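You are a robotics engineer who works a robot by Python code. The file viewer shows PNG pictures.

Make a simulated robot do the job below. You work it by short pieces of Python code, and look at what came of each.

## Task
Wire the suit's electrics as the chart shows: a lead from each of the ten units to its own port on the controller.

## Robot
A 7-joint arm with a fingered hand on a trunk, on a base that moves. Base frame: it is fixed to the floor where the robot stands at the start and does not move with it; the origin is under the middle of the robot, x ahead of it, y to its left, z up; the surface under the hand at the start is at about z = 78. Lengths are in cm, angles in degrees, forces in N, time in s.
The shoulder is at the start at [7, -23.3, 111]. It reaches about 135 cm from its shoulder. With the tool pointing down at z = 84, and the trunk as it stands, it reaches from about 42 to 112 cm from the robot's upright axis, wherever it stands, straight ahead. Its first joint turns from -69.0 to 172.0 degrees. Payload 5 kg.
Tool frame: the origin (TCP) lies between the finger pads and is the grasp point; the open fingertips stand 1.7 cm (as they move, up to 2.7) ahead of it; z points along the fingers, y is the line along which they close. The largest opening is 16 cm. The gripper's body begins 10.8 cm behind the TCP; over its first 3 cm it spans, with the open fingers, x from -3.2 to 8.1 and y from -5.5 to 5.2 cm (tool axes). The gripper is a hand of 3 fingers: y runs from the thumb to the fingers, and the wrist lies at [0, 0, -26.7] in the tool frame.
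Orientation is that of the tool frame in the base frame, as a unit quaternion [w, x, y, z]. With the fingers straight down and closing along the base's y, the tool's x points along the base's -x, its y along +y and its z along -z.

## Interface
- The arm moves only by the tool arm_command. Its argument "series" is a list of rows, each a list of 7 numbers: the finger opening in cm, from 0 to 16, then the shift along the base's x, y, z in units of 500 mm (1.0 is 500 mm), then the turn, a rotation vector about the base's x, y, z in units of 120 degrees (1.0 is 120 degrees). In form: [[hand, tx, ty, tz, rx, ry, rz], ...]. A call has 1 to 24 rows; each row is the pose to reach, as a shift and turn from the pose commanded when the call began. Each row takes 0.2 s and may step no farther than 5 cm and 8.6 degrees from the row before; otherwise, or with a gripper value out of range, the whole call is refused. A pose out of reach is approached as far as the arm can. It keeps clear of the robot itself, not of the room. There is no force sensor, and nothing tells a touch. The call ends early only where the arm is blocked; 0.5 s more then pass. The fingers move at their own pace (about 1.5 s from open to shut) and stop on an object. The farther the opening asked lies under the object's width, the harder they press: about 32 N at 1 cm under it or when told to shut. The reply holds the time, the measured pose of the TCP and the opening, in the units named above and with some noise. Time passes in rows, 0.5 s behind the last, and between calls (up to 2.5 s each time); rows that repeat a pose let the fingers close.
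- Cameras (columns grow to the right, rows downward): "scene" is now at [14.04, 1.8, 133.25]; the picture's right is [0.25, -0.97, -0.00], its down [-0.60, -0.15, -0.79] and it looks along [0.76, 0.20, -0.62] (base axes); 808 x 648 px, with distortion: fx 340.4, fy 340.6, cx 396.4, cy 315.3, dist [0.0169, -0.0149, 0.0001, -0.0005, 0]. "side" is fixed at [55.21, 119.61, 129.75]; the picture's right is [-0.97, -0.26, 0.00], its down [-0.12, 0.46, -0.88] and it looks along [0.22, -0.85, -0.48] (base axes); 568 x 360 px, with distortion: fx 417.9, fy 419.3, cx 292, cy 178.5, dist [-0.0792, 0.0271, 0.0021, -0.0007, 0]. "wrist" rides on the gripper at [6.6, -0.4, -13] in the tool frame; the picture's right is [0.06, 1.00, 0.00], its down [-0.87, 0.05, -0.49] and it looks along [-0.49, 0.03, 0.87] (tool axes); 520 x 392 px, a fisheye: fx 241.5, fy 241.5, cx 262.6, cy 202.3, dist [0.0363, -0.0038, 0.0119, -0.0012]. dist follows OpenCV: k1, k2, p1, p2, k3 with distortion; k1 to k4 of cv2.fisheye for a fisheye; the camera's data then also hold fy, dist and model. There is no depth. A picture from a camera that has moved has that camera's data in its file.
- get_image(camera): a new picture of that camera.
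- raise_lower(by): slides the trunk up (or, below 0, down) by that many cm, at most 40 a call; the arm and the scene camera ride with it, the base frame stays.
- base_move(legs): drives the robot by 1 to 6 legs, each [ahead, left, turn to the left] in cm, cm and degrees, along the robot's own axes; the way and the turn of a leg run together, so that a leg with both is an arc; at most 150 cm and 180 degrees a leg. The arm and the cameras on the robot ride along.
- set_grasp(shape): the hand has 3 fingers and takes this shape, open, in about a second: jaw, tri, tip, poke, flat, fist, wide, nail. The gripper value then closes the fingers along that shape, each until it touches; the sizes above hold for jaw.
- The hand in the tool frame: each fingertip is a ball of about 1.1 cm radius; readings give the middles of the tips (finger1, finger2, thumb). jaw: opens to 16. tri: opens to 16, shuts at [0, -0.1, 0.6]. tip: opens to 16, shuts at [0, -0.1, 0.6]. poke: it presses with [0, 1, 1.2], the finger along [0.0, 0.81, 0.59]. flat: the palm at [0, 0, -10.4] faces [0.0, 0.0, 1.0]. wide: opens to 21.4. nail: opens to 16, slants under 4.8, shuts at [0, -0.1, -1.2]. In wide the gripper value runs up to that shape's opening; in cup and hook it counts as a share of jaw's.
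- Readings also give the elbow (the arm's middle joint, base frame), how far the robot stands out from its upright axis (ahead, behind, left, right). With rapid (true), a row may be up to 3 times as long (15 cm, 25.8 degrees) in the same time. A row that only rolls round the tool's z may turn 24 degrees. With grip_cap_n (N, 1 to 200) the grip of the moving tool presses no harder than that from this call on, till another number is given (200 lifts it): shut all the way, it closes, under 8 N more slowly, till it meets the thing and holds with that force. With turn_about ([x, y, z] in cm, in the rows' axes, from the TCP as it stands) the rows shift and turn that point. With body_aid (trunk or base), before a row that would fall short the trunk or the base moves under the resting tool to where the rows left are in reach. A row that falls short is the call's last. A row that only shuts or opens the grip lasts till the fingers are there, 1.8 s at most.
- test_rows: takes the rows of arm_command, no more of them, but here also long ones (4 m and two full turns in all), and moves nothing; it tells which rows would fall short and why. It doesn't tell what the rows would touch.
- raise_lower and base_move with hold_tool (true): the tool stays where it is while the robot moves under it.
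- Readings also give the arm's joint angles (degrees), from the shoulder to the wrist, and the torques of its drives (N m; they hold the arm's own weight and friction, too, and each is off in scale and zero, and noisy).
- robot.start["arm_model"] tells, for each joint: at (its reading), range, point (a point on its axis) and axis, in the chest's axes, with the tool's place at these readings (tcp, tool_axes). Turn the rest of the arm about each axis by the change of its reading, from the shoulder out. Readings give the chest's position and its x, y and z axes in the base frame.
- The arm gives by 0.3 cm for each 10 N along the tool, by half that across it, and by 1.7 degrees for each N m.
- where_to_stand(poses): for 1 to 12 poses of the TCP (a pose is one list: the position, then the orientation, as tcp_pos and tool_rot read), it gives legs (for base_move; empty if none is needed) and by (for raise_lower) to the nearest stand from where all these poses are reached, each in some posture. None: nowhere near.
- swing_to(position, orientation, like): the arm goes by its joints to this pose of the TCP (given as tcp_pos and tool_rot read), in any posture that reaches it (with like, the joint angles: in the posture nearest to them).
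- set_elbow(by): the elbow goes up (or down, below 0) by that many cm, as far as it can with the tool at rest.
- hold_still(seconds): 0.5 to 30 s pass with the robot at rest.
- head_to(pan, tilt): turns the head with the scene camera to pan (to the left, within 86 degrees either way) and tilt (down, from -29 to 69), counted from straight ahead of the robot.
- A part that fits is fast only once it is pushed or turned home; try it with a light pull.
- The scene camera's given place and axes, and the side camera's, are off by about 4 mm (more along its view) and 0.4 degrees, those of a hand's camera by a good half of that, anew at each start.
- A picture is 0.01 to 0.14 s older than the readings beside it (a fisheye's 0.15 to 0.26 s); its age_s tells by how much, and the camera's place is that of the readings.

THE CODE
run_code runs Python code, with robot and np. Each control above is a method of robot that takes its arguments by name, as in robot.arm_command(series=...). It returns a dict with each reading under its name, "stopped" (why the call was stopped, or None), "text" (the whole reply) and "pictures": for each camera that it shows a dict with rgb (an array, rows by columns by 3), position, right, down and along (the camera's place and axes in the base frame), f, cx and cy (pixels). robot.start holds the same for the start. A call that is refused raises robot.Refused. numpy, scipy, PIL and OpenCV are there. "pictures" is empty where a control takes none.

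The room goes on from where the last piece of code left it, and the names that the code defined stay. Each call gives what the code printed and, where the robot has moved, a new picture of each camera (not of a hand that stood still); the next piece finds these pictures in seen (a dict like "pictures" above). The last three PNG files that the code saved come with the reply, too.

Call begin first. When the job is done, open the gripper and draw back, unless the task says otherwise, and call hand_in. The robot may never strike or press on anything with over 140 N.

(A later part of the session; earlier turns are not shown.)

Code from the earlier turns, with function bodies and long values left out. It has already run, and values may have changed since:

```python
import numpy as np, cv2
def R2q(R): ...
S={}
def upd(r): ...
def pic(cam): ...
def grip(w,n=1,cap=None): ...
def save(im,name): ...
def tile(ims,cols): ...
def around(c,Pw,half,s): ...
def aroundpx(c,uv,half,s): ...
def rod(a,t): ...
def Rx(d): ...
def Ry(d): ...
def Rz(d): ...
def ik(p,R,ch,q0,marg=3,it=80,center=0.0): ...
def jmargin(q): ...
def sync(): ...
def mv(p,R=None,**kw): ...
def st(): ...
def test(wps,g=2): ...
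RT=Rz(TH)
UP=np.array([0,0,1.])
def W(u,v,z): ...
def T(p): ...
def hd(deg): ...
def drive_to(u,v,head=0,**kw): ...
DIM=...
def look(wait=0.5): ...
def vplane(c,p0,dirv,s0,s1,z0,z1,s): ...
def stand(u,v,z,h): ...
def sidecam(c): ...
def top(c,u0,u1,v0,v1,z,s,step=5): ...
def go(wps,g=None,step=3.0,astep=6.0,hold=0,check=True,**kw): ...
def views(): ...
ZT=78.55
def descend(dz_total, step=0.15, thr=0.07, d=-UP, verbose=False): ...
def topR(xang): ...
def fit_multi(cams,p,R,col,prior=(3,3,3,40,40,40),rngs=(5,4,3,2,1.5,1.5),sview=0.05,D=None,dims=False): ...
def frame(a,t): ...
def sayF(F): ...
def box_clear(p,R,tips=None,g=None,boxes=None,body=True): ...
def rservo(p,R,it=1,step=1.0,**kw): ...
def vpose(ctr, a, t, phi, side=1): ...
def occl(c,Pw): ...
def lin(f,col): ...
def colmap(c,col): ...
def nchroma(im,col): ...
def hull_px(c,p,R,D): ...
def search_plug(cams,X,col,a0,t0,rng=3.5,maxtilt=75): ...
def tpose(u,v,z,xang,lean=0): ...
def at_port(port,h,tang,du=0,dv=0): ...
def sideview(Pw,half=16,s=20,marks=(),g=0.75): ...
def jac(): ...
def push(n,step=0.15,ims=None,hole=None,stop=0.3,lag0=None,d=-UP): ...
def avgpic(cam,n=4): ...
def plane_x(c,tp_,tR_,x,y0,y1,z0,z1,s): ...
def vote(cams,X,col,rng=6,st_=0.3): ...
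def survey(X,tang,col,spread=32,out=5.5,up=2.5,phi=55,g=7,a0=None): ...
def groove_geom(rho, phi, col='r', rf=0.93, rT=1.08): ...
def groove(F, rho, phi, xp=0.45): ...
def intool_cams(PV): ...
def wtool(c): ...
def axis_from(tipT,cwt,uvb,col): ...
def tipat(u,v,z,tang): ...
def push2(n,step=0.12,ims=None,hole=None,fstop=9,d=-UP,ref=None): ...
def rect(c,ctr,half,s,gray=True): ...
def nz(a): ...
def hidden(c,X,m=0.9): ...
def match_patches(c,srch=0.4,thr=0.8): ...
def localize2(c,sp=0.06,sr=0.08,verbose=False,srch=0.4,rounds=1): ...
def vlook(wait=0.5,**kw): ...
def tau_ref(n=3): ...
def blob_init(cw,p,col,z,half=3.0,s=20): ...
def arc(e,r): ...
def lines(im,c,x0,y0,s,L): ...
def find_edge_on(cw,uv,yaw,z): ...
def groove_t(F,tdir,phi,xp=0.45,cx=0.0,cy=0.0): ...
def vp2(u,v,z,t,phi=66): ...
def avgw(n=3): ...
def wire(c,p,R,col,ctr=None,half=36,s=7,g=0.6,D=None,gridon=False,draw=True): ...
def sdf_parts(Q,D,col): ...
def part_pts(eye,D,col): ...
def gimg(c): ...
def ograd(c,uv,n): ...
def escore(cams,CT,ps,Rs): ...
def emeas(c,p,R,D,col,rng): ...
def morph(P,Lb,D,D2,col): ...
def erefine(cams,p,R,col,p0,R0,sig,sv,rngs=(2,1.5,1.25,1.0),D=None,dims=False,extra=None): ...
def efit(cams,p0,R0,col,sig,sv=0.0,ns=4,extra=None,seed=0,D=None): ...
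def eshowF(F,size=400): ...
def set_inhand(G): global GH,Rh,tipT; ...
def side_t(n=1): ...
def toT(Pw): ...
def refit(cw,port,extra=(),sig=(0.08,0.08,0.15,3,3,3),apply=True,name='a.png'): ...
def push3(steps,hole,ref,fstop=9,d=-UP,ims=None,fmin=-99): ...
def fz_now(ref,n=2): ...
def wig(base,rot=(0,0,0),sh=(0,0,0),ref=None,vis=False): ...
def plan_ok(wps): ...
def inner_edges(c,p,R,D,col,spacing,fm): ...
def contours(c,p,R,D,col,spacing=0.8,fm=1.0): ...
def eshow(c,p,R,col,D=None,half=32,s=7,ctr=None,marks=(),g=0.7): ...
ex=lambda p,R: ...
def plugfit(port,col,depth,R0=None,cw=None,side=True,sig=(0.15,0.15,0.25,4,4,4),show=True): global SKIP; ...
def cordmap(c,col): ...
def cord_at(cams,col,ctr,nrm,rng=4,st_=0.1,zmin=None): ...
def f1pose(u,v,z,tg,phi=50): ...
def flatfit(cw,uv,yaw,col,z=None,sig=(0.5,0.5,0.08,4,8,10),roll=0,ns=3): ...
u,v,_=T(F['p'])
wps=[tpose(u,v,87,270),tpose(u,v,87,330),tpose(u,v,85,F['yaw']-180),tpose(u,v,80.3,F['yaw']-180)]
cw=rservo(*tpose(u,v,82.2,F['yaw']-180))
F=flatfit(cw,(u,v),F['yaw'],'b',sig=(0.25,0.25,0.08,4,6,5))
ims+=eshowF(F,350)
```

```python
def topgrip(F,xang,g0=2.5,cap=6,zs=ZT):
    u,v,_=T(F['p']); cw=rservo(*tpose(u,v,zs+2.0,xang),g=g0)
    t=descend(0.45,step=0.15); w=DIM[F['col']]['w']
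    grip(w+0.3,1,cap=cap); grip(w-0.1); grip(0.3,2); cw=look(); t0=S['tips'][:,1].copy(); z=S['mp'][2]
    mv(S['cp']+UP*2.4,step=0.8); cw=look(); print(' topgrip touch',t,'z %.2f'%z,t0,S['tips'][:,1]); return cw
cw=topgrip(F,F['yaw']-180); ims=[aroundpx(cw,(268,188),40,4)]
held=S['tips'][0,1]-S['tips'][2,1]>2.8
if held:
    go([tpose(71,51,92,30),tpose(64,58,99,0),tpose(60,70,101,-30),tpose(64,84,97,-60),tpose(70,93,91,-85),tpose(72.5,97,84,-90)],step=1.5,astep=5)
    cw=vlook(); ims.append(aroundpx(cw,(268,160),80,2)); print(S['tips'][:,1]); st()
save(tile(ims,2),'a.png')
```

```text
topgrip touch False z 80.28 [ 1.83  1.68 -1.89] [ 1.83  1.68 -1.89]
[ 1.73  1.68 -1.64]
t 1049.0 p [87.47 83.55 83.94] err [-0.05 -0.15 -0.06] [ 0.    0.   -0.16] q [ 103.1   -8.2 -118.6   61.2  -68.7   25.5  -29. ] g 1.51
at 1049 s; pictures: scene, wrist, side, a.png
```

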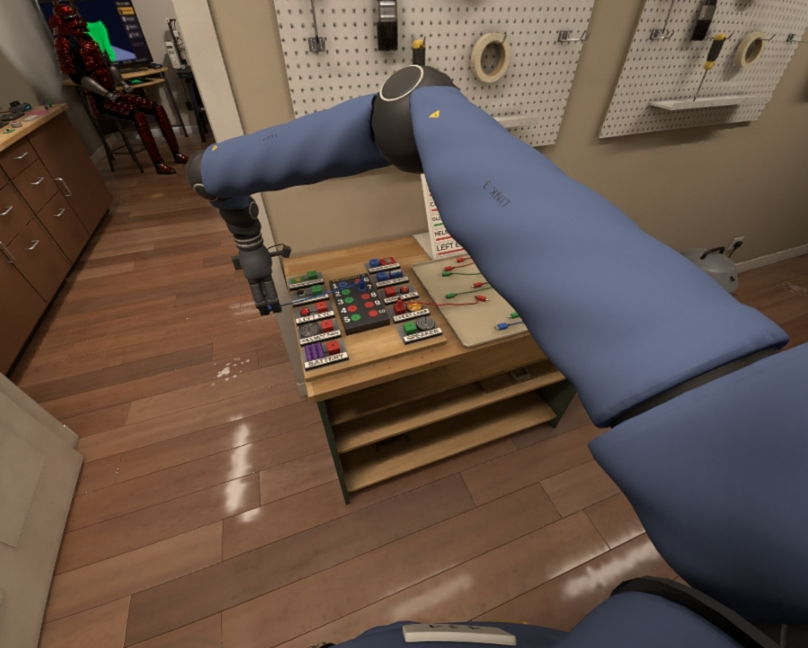

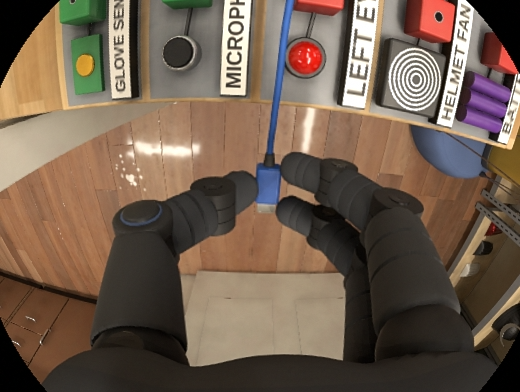

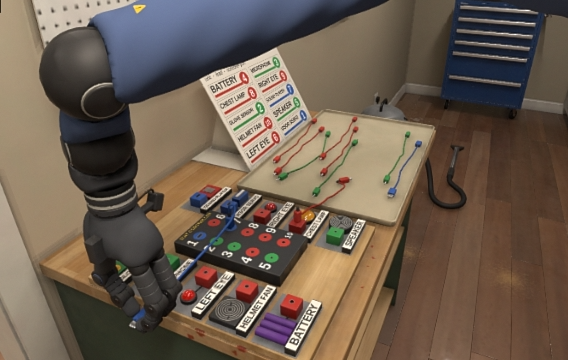

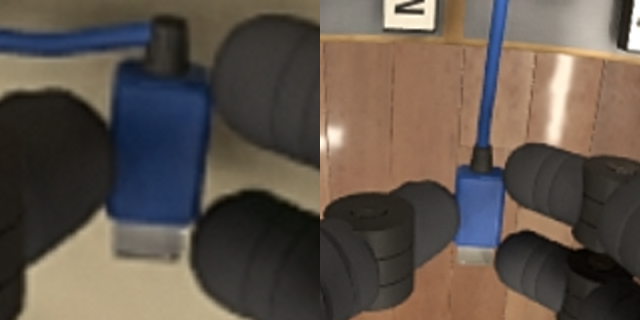

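```python
def rolled(u,v,z,roll,pitch):
    R=RT@Rx(-pitch)@Ry(-roll)@RT.T@topR(-90); return W(u,v,z)-R@[0,0,1.0],R
for ro,pi in [(65,0),(75,20),(80,35)]:
    p,R=rolled(72.5,96.6,79.5,ro,pi); print(ro,pi,T(R[:,2]),T(R[:,0]),box_clear(p,R,g=2.5,boxes=['table','board','left']),test([rolled(72.5,97,83,ro/2,0),rolled(72.5,97,82,ro,pi/2),(p,R)])[:120])
```

```text
65 0 [ 0.91 -0.   -0.42] [-0. -1. -0.] {'table': 1.8, 'board': 2.0, 'left': 2.07} every row is in reach
fingertips at the last pose, as now bent (base frame): [[86.1, 82.0, 78.1], [86.6, 84.9, 78.2], [8
75 20 [ 0.97 -0.09 -0.24] [-0.   -0.94  0.34] {'table': 0.63, 'board': 1.2, 'left': 1.87} every row is in reach
fingertips at the last pose, as now bent (base frame): [[86.3, 81.5, 78.6], [86.8, 84.3, 77.6], [8
80 35 [ 0.98 -0.1  -0.14] [ 0.   -0.82  0.57] {'table': -0.4, 'board': 0.28, 'left': 1.34} every row is in reach
fingertips at the last pose, as now bent (base frame): [[86.4, 81.2, 79.1], [86.8, 83.7, 77.3], [8
at 1049 s; pictures: scene, wrist, side
```

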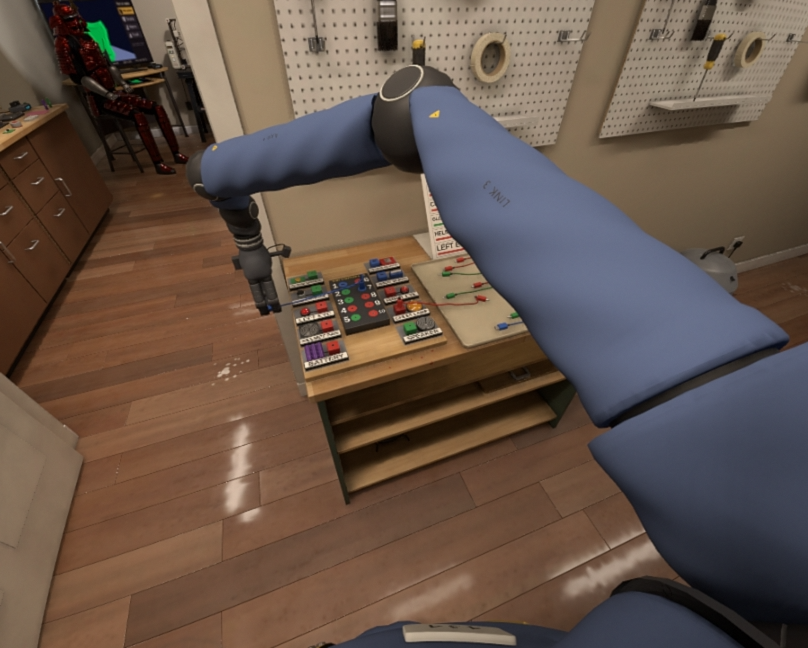

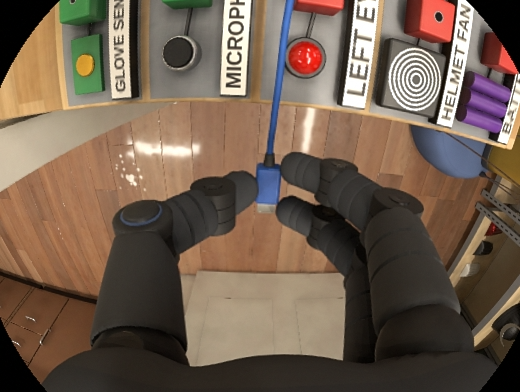

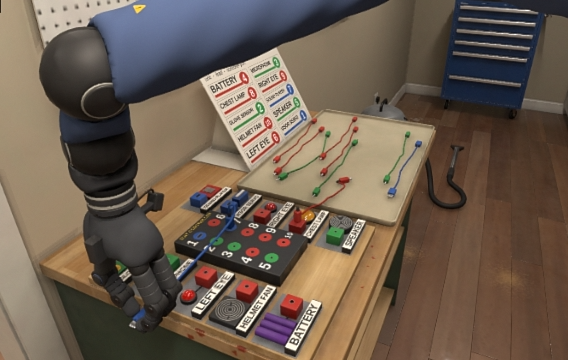

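```python
go([rolled(72.5,97,83,38,0),rolled(72.5,97,82,75,5),rolled(72.5,97.0,80,75,15)],step=1.5,astep=5)
cw=look(); ims=[aroundpx(cw,(268,170),60,3)]; print(S['tips'][:,1],T(np.array(S['r']['elbow'])))
mv(S['cp']+hd(180)*3+hd(90)*1.0,g=4.5,step=1.6); mv(S['cp']+hd(180)*3+UP*1.5,g=6); upd(robot.hold_still(seconds=1.5))
cw,cs,cd=views(); X,s=vote([cw,cs,cd],W(73,94.5,75.5),'b',rng=4); print(T(X),s)
ims+=[around(cw,X,36,5),around(cd,X,20,9)]; save(tile(ims,3),'a.png'); st()
```

```text
[ 1.73  1.68 -1.64] [ 41.3   67.41 121.46]
[70.55 93.99 76.  ] -1.2623504623770714
t 1057.6 p [80.85 85.74 81.57] err [ 0.03 -0.17 -0.18] [0.16 0.01 0.03] q [  74.9    5.2 -101.9  101.7  -72.8  -93.2  -22.6] g 5.99
at 1058 s; pictures: scene, wrist, side, a.png
```

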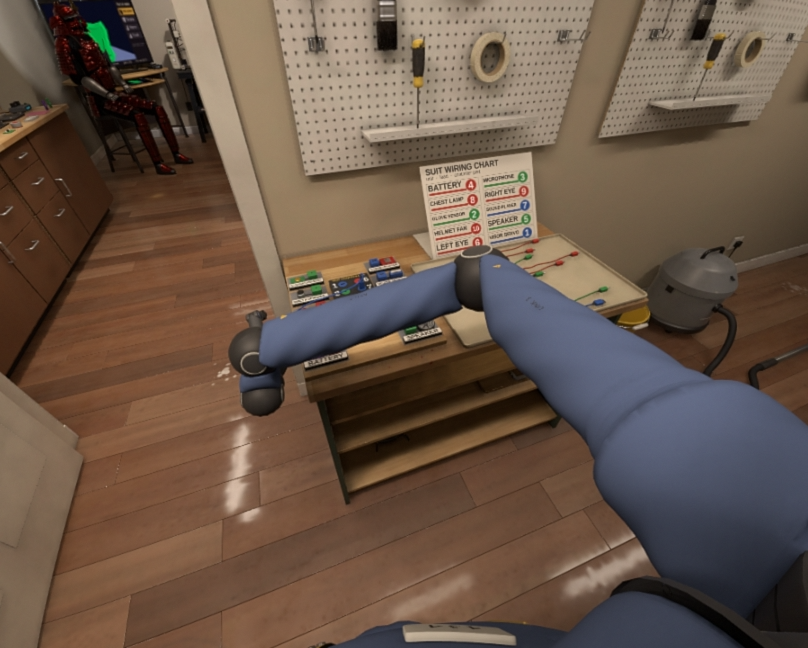

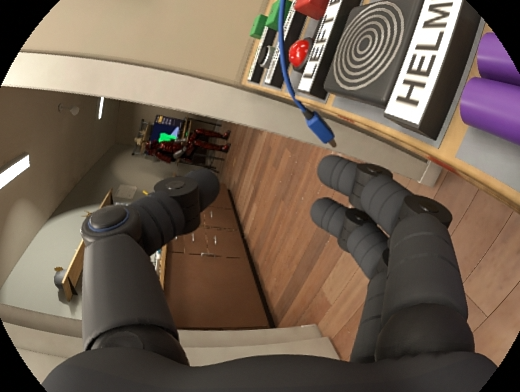

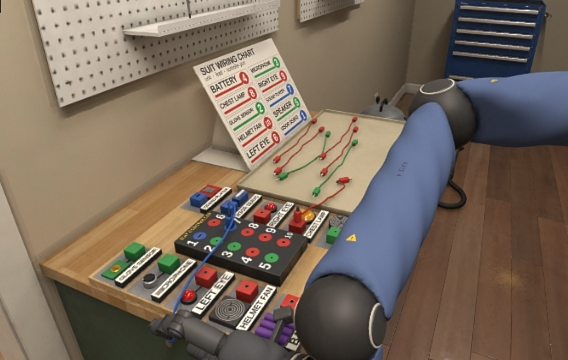

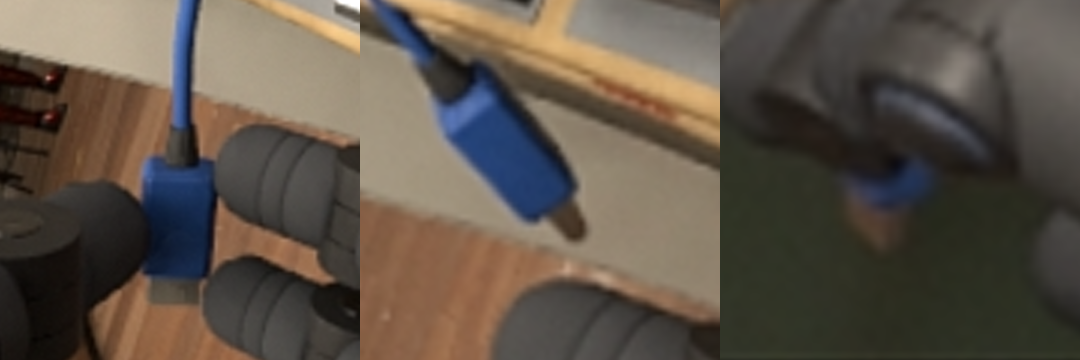

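```python
def try_mv(p,R,via=None,**kw):
    wps=(via or [])+[(p,R)]; tx=test(wps,kw.get('g',S['g']))
    if not tx.startswith('every'): print('  skip:',tx[:110]); return False
    go(wps,check=False,**kw); return True
def hangfit(CA,X,col,a0,t0,rng=2.5,maxtilt=75):
    p,R,s=search_plug(CA,X,col,a0,t0,rng,maxtilt); F=fit_multi(CA,p,R,col,rngs=(3,3,2,1.5,1.5))
    F=erefine(CA,F['p'],F['R'],col,F['p'],F['R'],np.array([.5,.5,.5,20,15,15.]),[0.06 if c.get('model')=='fisheye' else 0.15 for c in CA])
    print(' plug',T(F['p']),'a',T(F['R'][:,0]),'w',T(F['R'][:,1]),F['n'],'rms %.2f'%F['rms'],'sd',F['sd']); return F
CA=[cw]
mv(S['cp']+UP*4+hd(90)*2)
for tg,phi,out,up in [(150,55,5.5,4),(120,68,5,4),(100,80,3,5)]:
    p,R=vpose(X+hd(tg)*out+hd(90)*2+UP*up,-UP,hd(tg),phi); cl=box_clear(p,R,g=6,boxes=['table','board','left']); print(tg,cl)
    via=[tpose(66,100,88,180)] if tg==150 else None
    if min(cl.values())>0.5 and try_mv(p,R,via=via,g=6): CA.append(look(0.8))
F=hangfit(CA,X,'b',-UP*0.9+hd(90)*0.4,hd(90)); save(tile(eshowF(F,350),4),'a.png'); st()
```

```text
150 {'table': 2.5, 'board': 2.11, 'left': 2.23}
  skip: would fall short: row 1, 2 (row 1: joint 6 at its end (1 is at the shoulder); short by 1.2 cm and 59.0 degrees
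120 {'table': 5.36, 'board': 5.25, 'left': 5.84}
  skip: would fall short: row 1 (row 1: joint 6 at its end (1 is at the shoulder); short by 3.4 cm and 92.0 degrees; a
100 {'table': 5.76, 'board': 5.42, 'left': 5.86}
  skip: would fall short: row 1 (row 1: joint 6 at its end (1 is at the shoulder); short by 4.2 cm and 122.0 degrees; 
 plug [72.55 93.66 75.83] a [-0.02  0.42 -0.91] w [-0.92  0.34  0.18] [121] rms 0.23 sd [0.26 0.07 0.15 1.41 0.49 1.69]
t 1058.3 p [81.03 87.83 85.69] err [-0.12 -0.05 -0.06] [ 0.03  0.14 -0.09] q [ 71.8   6.  -94.1 103.4 -68.2 -94.8 -35.2] g 6.0
at 1058 s; pictures: scene, wrist, side, a.png
```

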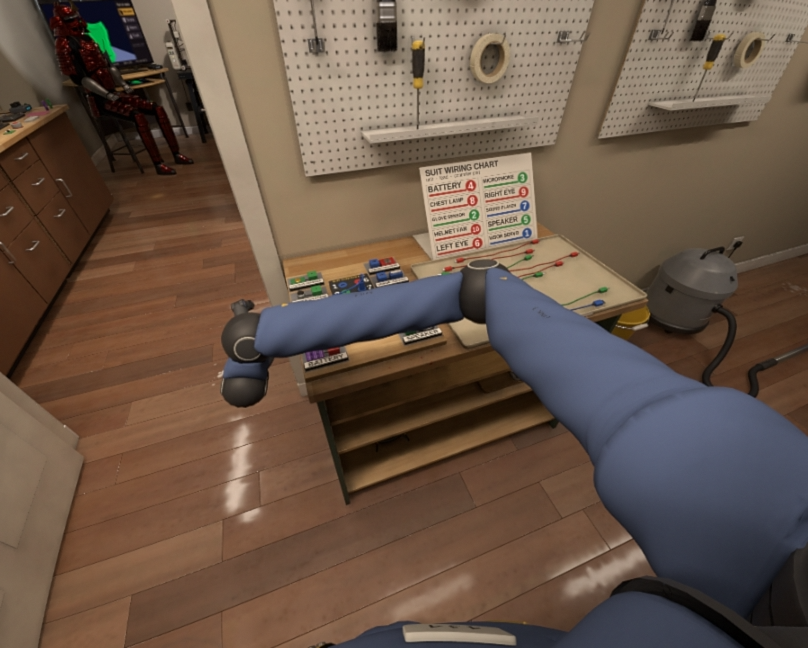

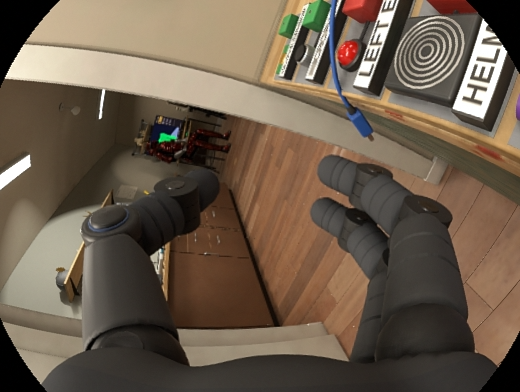

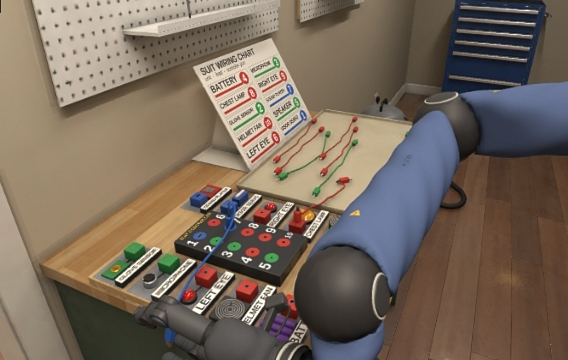

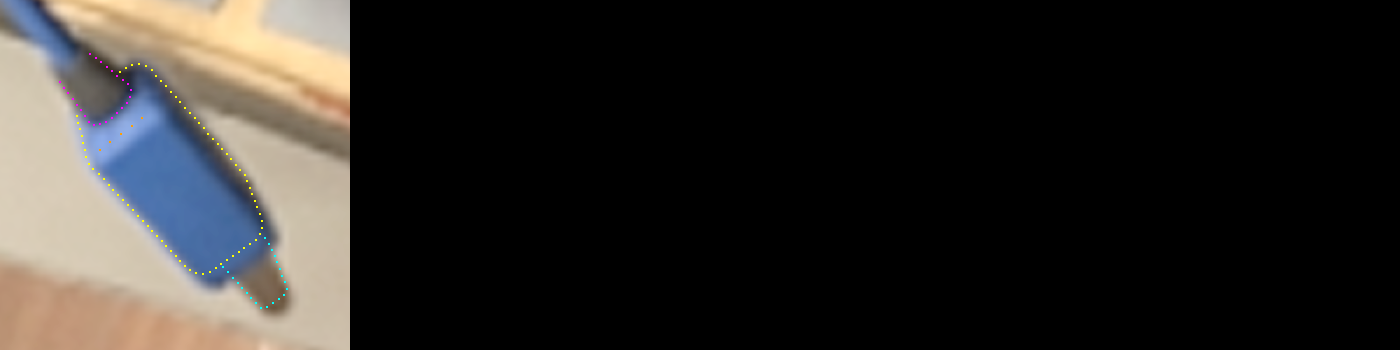

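```python
go([rolled(68,99,87,38,0),rolled(70,99,90,0,0)]); st()
def ikm(p,R,ch,q0s):
    best=None
    for q0 in q0s:
        q,e=ik(p,R,ch,np.array(q0,float),center=8,it=60)
        if e<0.1 and (best is None or jmargin(q)>jmargin(best)): best=q
    return best
Q0=[[105,20,-120,80,-60,10,60],[100,20,-120,80,-60,10,130],[80,20,-100,90,-50,-30,100]]
targets={'L20':vpose(W(72.5,94,76),-UP,hd(90),70),'L30':vpose(W(65,94,70),-UP,hd(90),58),'Ls':vpose(W(72.5,99,79),-UP,hd(70),62),'snd45':vpose(W(86,64,84),-UP,hd(180),45),'p1':vpose(W(76.7,76.4,84),-UP,hd(180),50),'vis-90':vpose(W(78,64,84),-UP,hd(-90),70),'front':vpose(W(42,55,74),-UP,hd(180),60),'tray':tpose(70,35,80,-90)}
print(list(targets))
for stn in [(-17,92,121,-10),(-5,115,121,-35),(5,125,121,-45),(15,135,121,-55),(30,150,121,-70),(45,160,121,-85),(5,125,135,-45),(15,140,135,-55),(5,125,108,-45)]:
    out=[]
    for k,(p_,R_) in targets.items():
        q=ikm(p_,R_,stand(*stn),Q0); out.append(None if q is None else round(float(jmargin(q))))
    print(stn,out)
```

```text
Traceback (most recent call last):
  File "code143", line 1, in <module>
    go([rolled(68,99,87,38,0),rolled(70,99,90,0,0)]); st()
    ~~^^^^^^^^^^^^^^^^^^^^^^^^^^^^^^^^^^^^^^^^^^^^^^
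RuntimeError: unreachable: would fall short: row 2 (row 2: joint 6 at its end (1 is at the shoulder); short by 2.2 cm and 19.0 degrees; another posture of the arm reaches the last pose; with body_aid the robot looks for a place from which the rows are in reach)
fingertips at the last pose, as now bent (base frame): [[81.2, 85.2, 90.4], [81.6, 88.2, 90.4],
at 1058 s; pictures: scene, wrist, side
```

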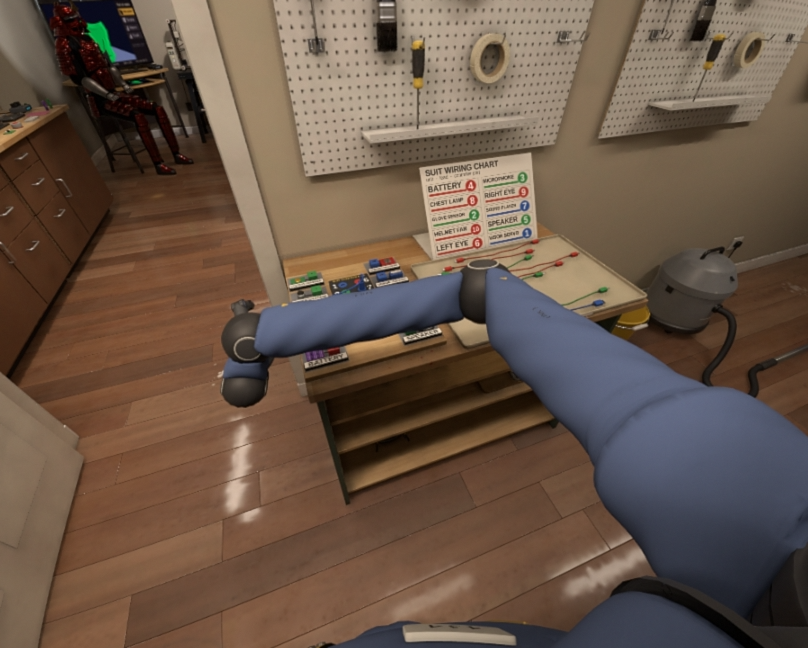

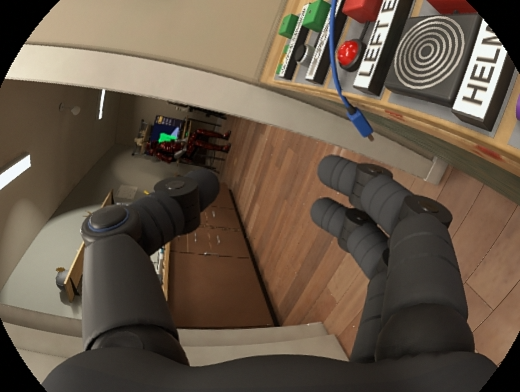

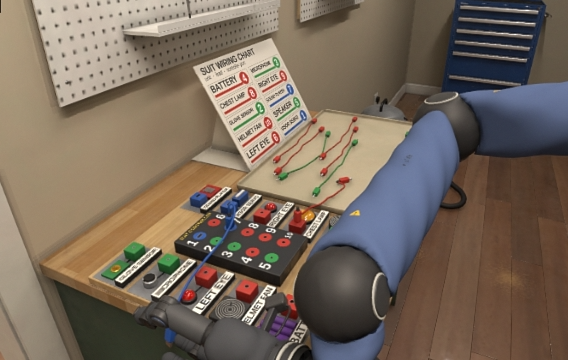

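```python
wps=[rolled(70,100,83,75,5),rolled(72.5,100,84,55,0),rolled(73,100,84,38,0),rolled(73,100,84,0,0)]
tx=test(wps); print(tx[:200])
if tx.startswith('every'): go(wps,astep=4)
else:
    mv(S['cp']+UP*12+hd(90)*3); p,R=tpose(68,102,98,-90); r=upd(robot.swing_to(position=list(map(float,p)),orientation=R2q(R),like=[103,0,-118,65,-68,25,-29])); sync()
st()
def ikm(p,R,ch,q0s):
    best=None
    for q0 in q0s:
        q,e=ik(p,R,ch,np.array(q0,float),center=8,it=60)
        if e<0.1 and (best is None or jmargin(q)>jmargin(best)): best=q
    return best
Q0=[[105,20,-120,80,-60,10,60],[100,20,-120,80,-60,10,130],[80,20,-100,90,-50,-30,100]]
targets={'L20':vpose(W(72.5,94,76),-UP,hd(90),70),'L30':vpose(W(65,94,70),-UP,hd(90),58),'Ls':vpose(W(72.5,99,79),-UP,hd(70),62),'snd45':vpose(W(86,64,84),-UP,hd(180),45),'p1':vpose(W(76.7,76.4,84),-UP,hd(180),50),'vis-90':vpose(W(78,64,84),-UP,hd(-90),70),'front':vpose(W(42,55,74),-UP,hd(180),60),'tray':tpose(70,35,80,-90)}
print(list(targets))
for stn in [(-17,92,121,-10),(-5,115,121,-35),(5,125,121,-45),(15,135,121,-55),(30,150,121,-70),(45,160,121,-85),(5,125,135,-45),(15,140,135,-55),(5,125,108,-45)]:
    out=[]
    for k,(p_,R_) in targets.items():
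        q=ikm(p_,R_,stand(*stn),Q0); out.append(None if q is None else round(float(jmargin(q))))
    print(stn,out)
```

```text
every row is in reach
fingertips at the last pose, as now bent (base frame): [[84.3, 85.7, 84.4], [84.7, 88.7, 84.4], [92.6, 85.8, 84.6]]
t 1063.7 p [88.55 86.54 85.  ] err [ 0.05 -0.04  0.  ] [0.17 0.15 0.01] q [  97.5   -9.9 -105.8   53.2  -80.4   16.   -36.5] g 6.05
['L20', 'L30', 'Ls', 'snd45', 'p1', 'vis-90', 'front', 'tray']
(-17, 92, 121, -10) [None, None, None, 38, 25, 25, 13, 14]
(-5, 115, 121, -35) [3, None, None, 44, 34, 14, 25, 3]
(5, 125, 121, -45) [4, None, None, 45, 37, 11, 31, None]
(15, 135, 121, -55) [6, 3, None, 43, 39, 3, 37, None]
(30, 150, 121, -70) [9, 4, 4, 36, 42, None, 37, None]
(45, 160, 121, -85) [11, 8, 6, 23, 39, None, 33, None]
(5, 125, 135, -45) [3, None, None, 43, 46, 9, 40, 20]
(15, 140, 135, -55) [4, 3, None, 40, 48, None, 46, None]
(5, 125, 108, -45) [5, None, None, 39, 31, 7, 27, None]
at 1064 s; pictures: scene, wrist, side
```

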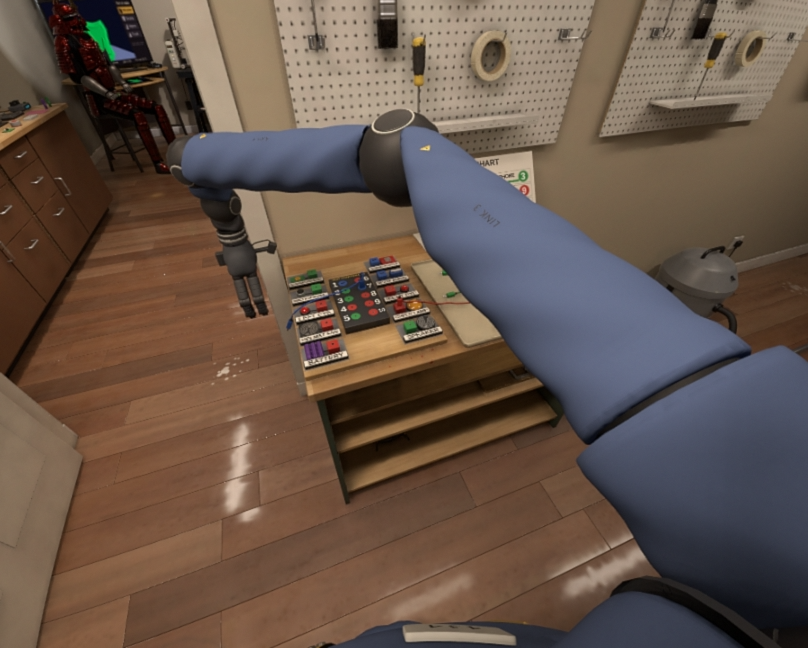

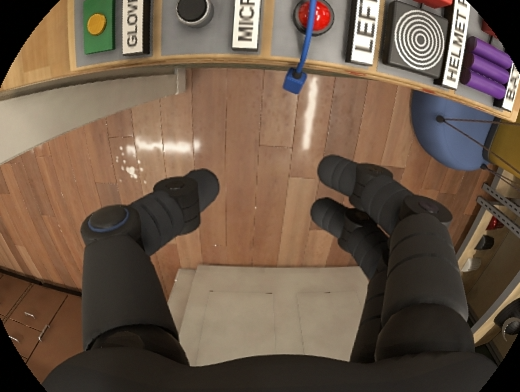

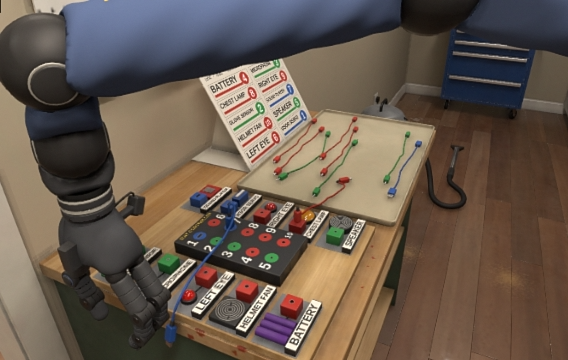

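```python
mv(*tpose(68,100,98,-120))
r=upd(robot.head_to(pan=55,tilt=42)); sync(); c=pic('scene'); save(top(c,-20,140,70,230,0,5,step=20),'a.png')
targets={'L20':vpose(W(72.5,94,76),-UP,hd(90),70),'L35':vpose(W(65,94,68),-UP,hd(90),55),'L35f':vpose(W(84,94,66),-UP,hd(95),55),'snd45':vpose(W(86,64,84),-UP,hd(180),45),'p1':vpose(W(76.7,76.4,84),-UP,hd(180),55),'vis-90':vpose(W(78,64,84),-UP,hd(-90),70),'vis90':vpose(W(78,64,84),-UP,hd(90),70),'front':vpose(W(42,55,74),-UP,hd(180),60),'tray':tpose(70,40,80,-90)}
print(list(targets)); Q0=[[105,20,-120,80,-60,10,60],[80,20,-100,90,-50,-30,100]]
for stn in [(45,155,121,-85),(60,155,121,-90),(70,155,121,-90),(70,155,135,-90),(70,155,108,-90),(70,145,135,-90),(70,155,121,-70),(70,155,121,-50),(55,155,121,-50),(55,155,135,-70)]:
    out=[]
    for k,(p_,R_) in targets.items():
        q=ikm(p_,R_,stand(*stn),Q0); out.append(None if q is None else round(float(jmargin(q))))
    print(stn,out)
```

```text
['L20', 'L35', 'L35f', 'snd45', 'p1', 'vis-90', 'vis90', 'front', 'tray']
(45, 155, 121, -85) [11, 4, 3, 28, 34, None, 10, 32, None]
(60, 155, 121, -90) [13, 6, 5, 35, 34, None, 13, 31, None]
(70, 155, 121, -90) [13, 8, 6, 41, 33, None, 14, 30, None]
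(70, 155, 135, -90) [12, 22, 10, 41, 37, None, 16, 27, None]
(70, 155, 108, -90) [14, 7, 9, 38, 30, None, 12, 25, None]
(70, 145, 135, -90) [10, 3, 3, 46, 37, 13, 14, 35, 14]
(70, 155, 121, -70) [9, 3, 4, 40, 32, 7, 11, 25, 15]
(70, 155, 121, -50) [None, None, 3, 44, 26, 6, 4, 27, 15]
(55, 155, 121, -50) [6, None, 3, 43, 30, 12, 6, 30, 6]
(55, 155, 135, -70) [10, 3, 3, 48, 39, 3, 13, 37, None]
at 1067 s; pictures: scene, wrist, side, a.png
```

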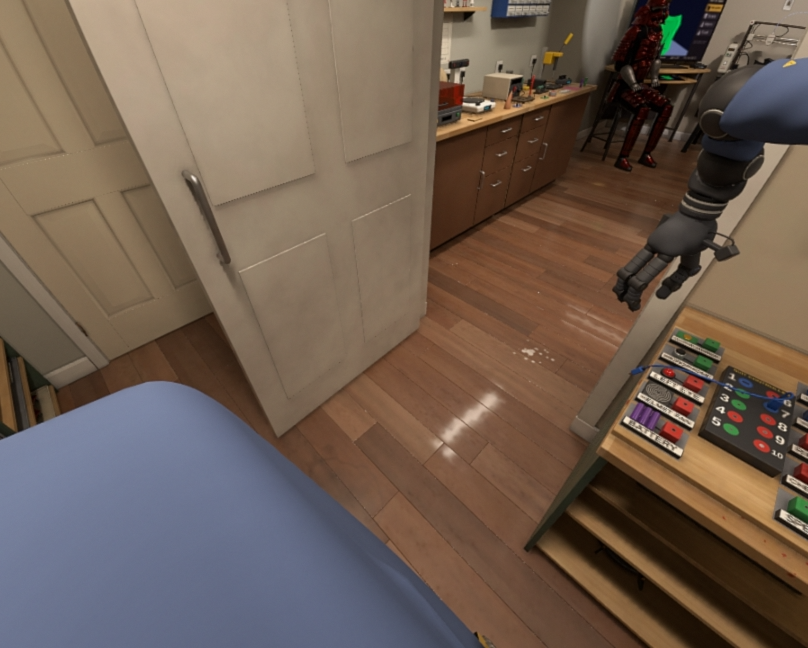

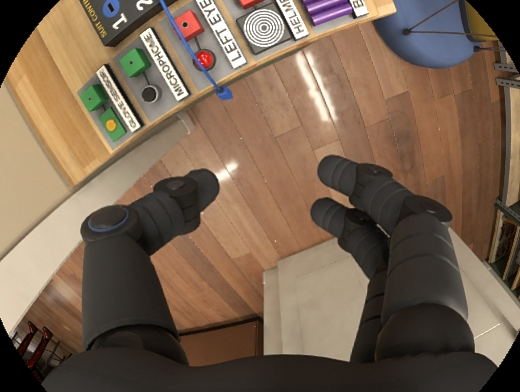

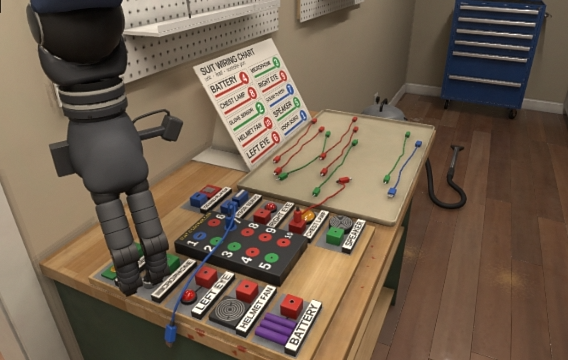

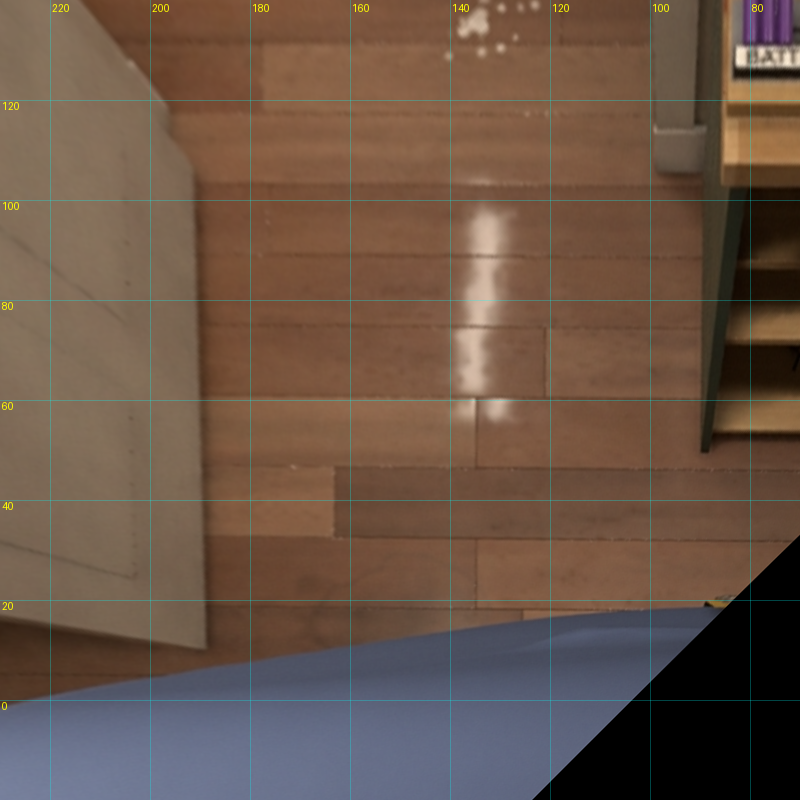

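```python
mv(*tpose(64,78,102,200),g=4)
r=upd(robot.raise_lower(by=14,hold_tool=True)); sync()
for b in [(-8,125,-30),(20,142,-55),(50,150,-75),(76,153,-90)]:
    r=drive_to(*b,hold_tool=True); print(S['q'],r['stands out'],T(np.array(r['elbow'])))
    if r['stopped']: break
r=upd(robot.head_to(pan=-8,tilt=45)); sync(); S['off']=np.zeros(3)
```

```text
base [ -8.98 124.16   0.  ] -29.9 tcp [ 64.    77.49 102.27]
[ 113.5   14.2 -125.8   86.   -61.9   24.4   20.9] [93.7, 28.0, 28.0, 44.2] [ 25.18  65.3  154.6 ]
base [ 20.71 143.27   0.  ] -55.3 tcp [ 63.99  77.46 102.29]
[ 116.2   15.4 -125.    98.1  -59.3   20.8    5.8] [86.8, 28.0, 28.0, 44.6] [ 24.48  76.17 156.87]
base [ 49.99 149.58   0.  ] -75.2 tcp [ 63.86  77.64 102.38]
[ 118.7   19.4 -126.2  107.2  -57.8   18.3  -10.3] [81.6, 28.0, 28.0, 48.6] [ 26.45  85.84 158.7 ]
base [ 75.88 153.19   0.  ] -89.8 tcp [ 63.89  77.69 102.38]
[ 120.4   24.3 -130.4  106.4  -56.7   19.1  -31.5] [83.7, 28.0, 28.0, 53.8] [ 32.26  99.59 158.58]
at 1113 s; pictures: scene, wrist, side
```

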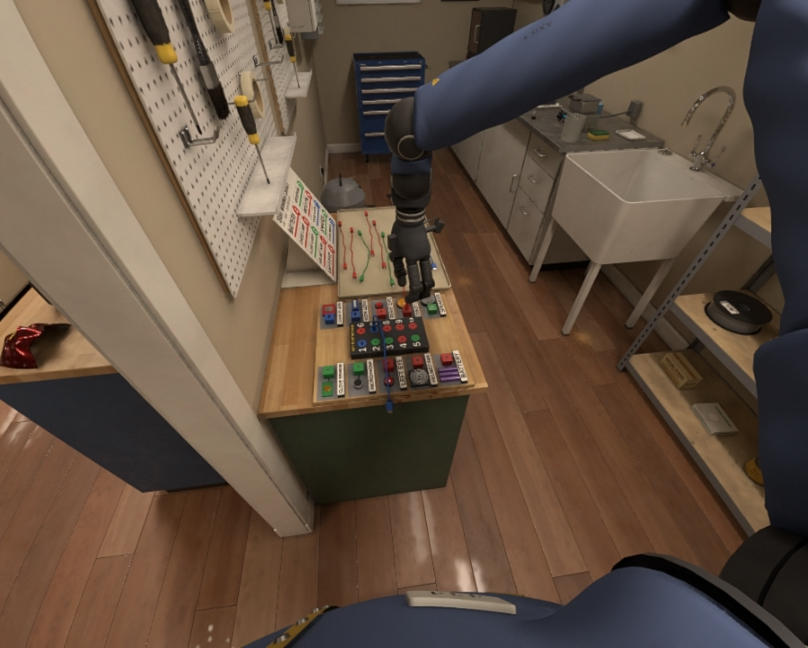

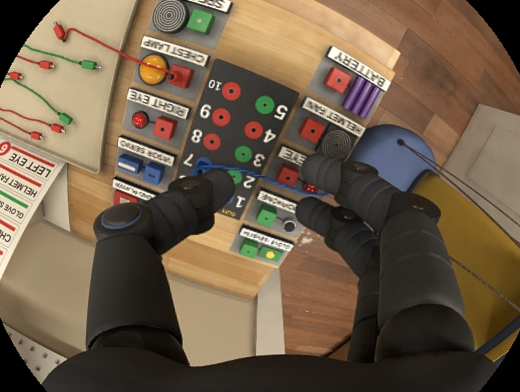

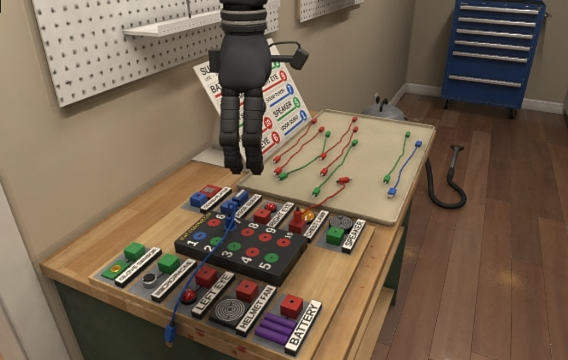

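```python
cw=vlook(verbose=True,rounds=2,srch=0.6); print(T(S['vp']-S['mp']))
X=W(72.5,93.7,75.8)
def survey2(X,col,views_,a0,t0,via=None,g=6,boxes=('table','board','left','tray','panel')):
    CA=[]
    for tg,phi,off in views_:
        p,R=vpose(X+RT@np.array(off,float),-UP,hd(tg),phi); cl=box_clear(p,R,g=g,boxes=boxes)
        if min(cl.values())>0.5 and try_mv(p,R,via=via,g=g): CA.append(look(0.8)); via=None
        else: print('  view',tg,cl)
    F=hangfit(CA,X,col,a0,t0); save(tile(eshowF(F,350),4),'a.png'); return F
F=survey2(X,'b',[(125,60,(-4,7,3)),(95,62,(0,5.5,2.5)),(70,68,(4,6,3))],-UP*0.9+hd(90)*0.4,hd(90),via=[tpose(68,96,95,150)]); st()
```

```text
loc 81 [ 0.02 -0.01  0.02 -0.01 -0.04 -0.04] 0.08
[ 0.    0.01 -0.02]
 plug [70.99 93.67 76.88] a [ 0.02  0.45 -0.89] w [0.75 0.59 0.31] [154, 161, 116] rms 0.24 sd [0.04 0.06 0.05 1.22 0.63 0.49]
t 1122.1 p [91.86 85.97 79.22] err [-0.02  0.01 -0.09] [ 0.16 -0.27 -0.02] q [  95.8    0.5 -129.3  125.6  -72.1  -30.5  145.3] g 6.04
at 1122 s; pictures: scene, wrist, side, a.png
```

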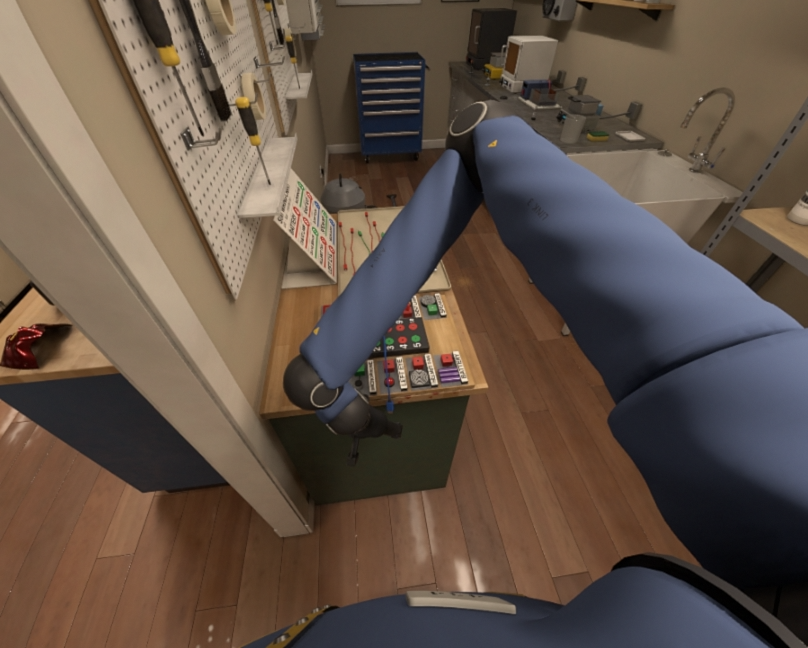

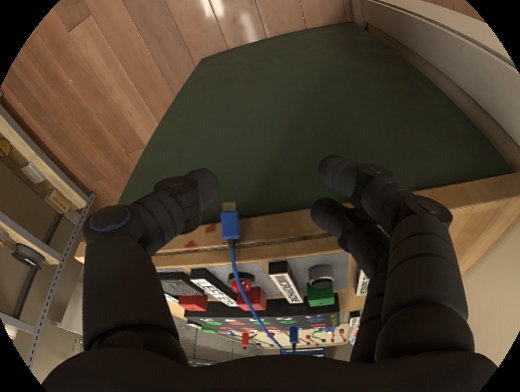

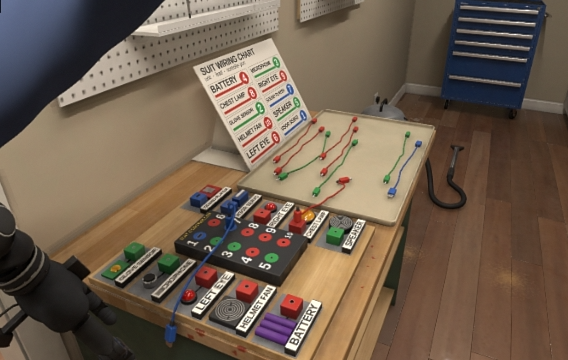

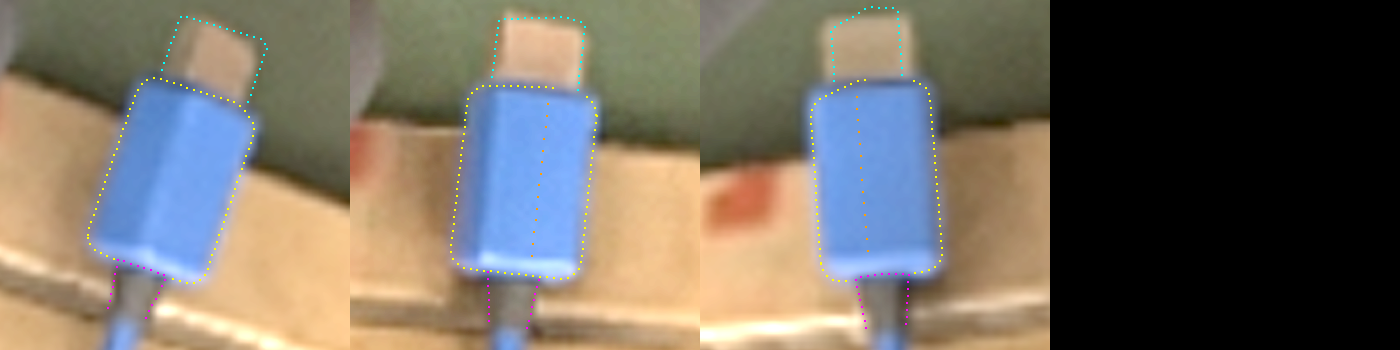

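```python
def hangfit(CA,X,col,a0,t0,rng=2.5,maxtilt=75,F=None):
    if F is None:
        p,R,s=search_plug(CA,X,col,a0,t0,rng,maxtilt); F=fit_multi(CA,p,R,col,rngs=(3,3,2,1.5))
    sv=[0.06 if c.get('model')=='fisheye' else 0.15 for c in CA]; out=[]
    for ro in (range(0,180,30) if col=='b' else range(0,90,22)):
        R=F['R']@Rx(ro); out.append(erefine(CA,F['p'],R,col,F['p'],R,np.array([.5,.5,.5,30,15,15.]),sv,rngs=(2.5,2,1.5,1.0)))
    out.sort(key=lambda G:-G['score']); F=out[0]
    print(' plug',T(F['p']),'a',T(F['R'][:,0]),'w',T(F['R'][:,1]),F['n'],'rms %.2f'%F['rms'],'sd',F['sd'],[round(G['score']) for G in out]); return F
F=hangfit(F['cams'],X,'b',None,None,F=F); save(tile(eshowF(F,350),4),'a.png')
a=F['R'][:,0]; nf=F['R'][:,2]*np.sign(F['R'][:,2]@hd(90)); print(T(nf))
for ro in (-25,-12,0,12):
    td=rod(a,np.radians(ro))@nf
    print(ro,T(td),[(phi,min(box_clear(*groove_t(F,td,phi,xp=0.35),g=2.2,boxes=['table','board','left']).values())) for phi in (25,35,45,55)])
```

```text
plug [70.99 93.64 76.86] a [ 0.01  0.43 -0.9 ] w [ 0.94 -0.3  -0.13] [177, 179, 157] rms 0.20 sd [0.04 0.05 0.04 0.84 0.53 0.28] [423, 422, 385, 359, 351, 294]
[0.33 0.85 0.4 ]
-25 [-0.1   0.9   0.42] [(25, -0.46), (35, -0.65), (45, -0.75), (55, -0.8)]
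-12 [0.12 0.9  0.42] [(25, -0.93), (35, -1.07), (45, -1.17), (55, -1.23)]
0 [0.33 0.85 0.4 ] [(25, -1.16), (35, -1.38), (45, -1.51), (55, -1.82)]
12 [0.52 0.77 0.37] [(25, -1.46), (35, -1.79), (45, -1.75), (55, -2.08)]
at 1122 s; pictures: a.png
```

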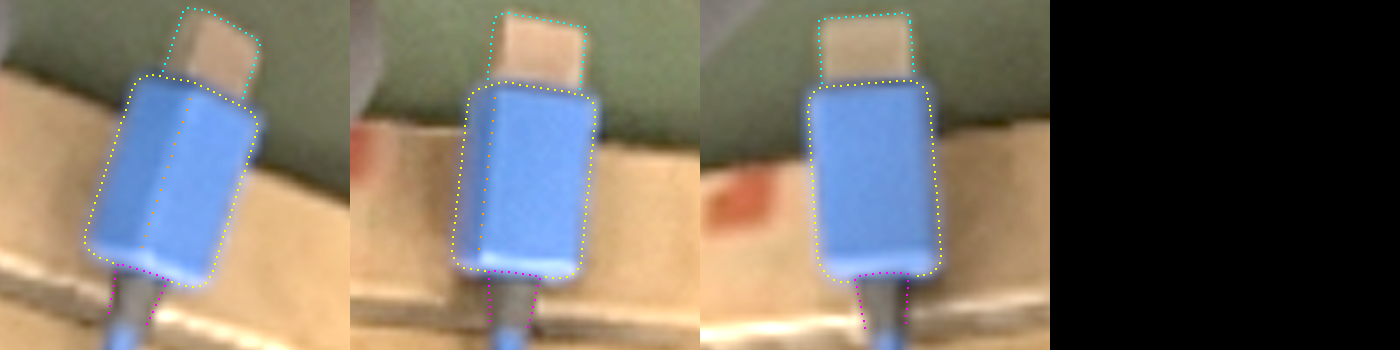

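```python
mv(S['cp']+UP*8+hd(90)*2); CA=[]
for tg,u_,via in [(120,66,[tpose(72,96,96,100)]),(150,68,None),(180,66,None)]:
    p,R=vpose(W(u_,77,92),-UP,hd(tg),65)
    if try_mv(p,R,via=via,g=7): CA.append(vlook(0.8))
CA.append(sidecam(avgpic('side',2)[0]))
for v in (72.5,73.5,75,77,80,84,88,91):
    P,s,sd=cord_at(CA,'b',W(72.3,v,88-(v-73)*0.35),hd(90),rng=3); print(T(P),round(s,2),round(sd,2))
im=vplane(CA[2],W(72.5,68,0),hd(90),0,30,72,92,30); save(im,'a.png')
```

```text
[72.27 72.5  85.33] 0.09 0.13
[71.85 73.5  84.83] -0.46 0.05
[71.05 75.   84.87] 0.18 0.27
[70.57 77.   84.68] 0.12 0.33
[70.38 80.   84.5 ] 0.11 0.36
[71.17 84.   83.06] -0.17 0.18
[70.99 88.   82.35] -0.09 0.23
[71.01 91.   80.68] -0.0 0.12
at 1132 s; pictures: scene, wrist, side, a.png
```

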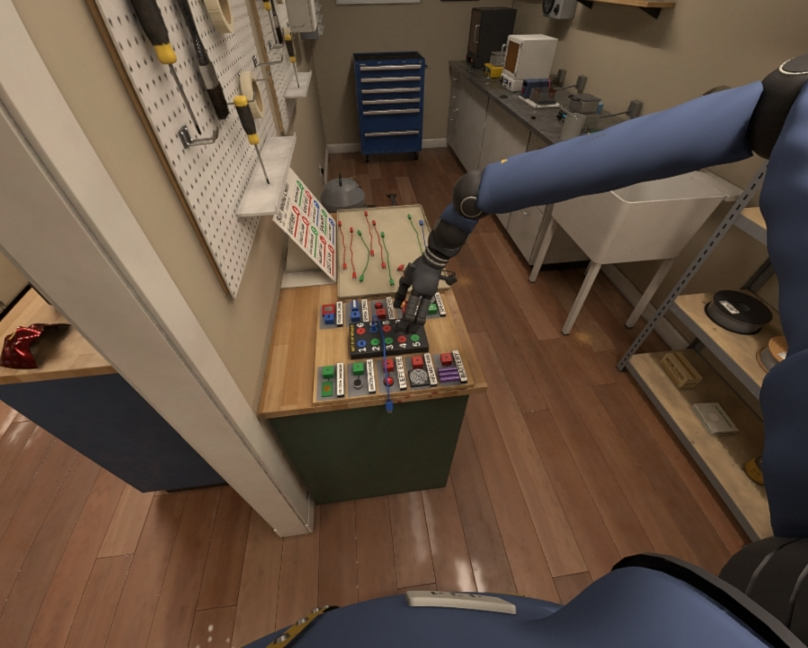

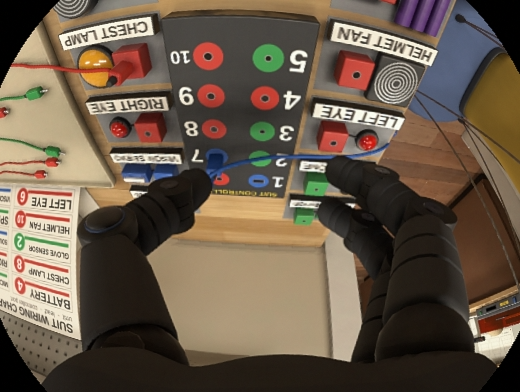

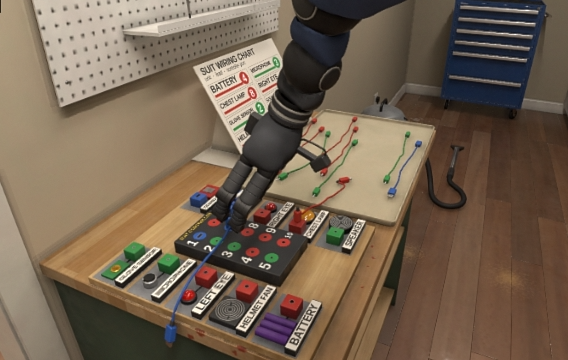

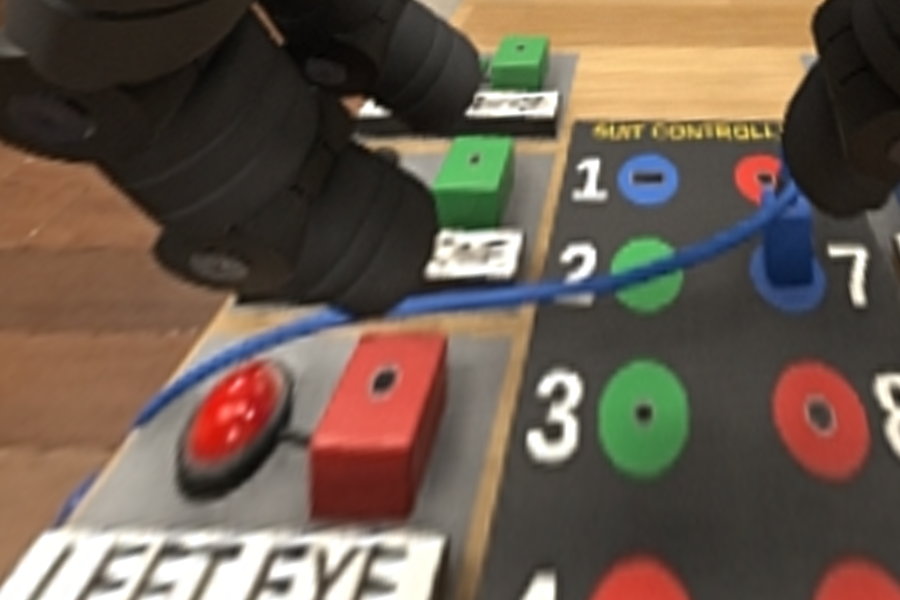

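```python
mv(*vpose(W(64,72,93),-UP,hd(180),62),g=9); cw=vlook(0.8); cd=sidecam(avgpic('side',3)[0]); P=W(72.9,71.6,86)
save(tile([around(CA[0],P,45,5),around(CA[1],P,45,5),around(cw,P,45,5),around(CA[3],P,25,9)],4),'a.png')
```

```text
at 1133 s; pictures: scene, wrist, side, a.png
```

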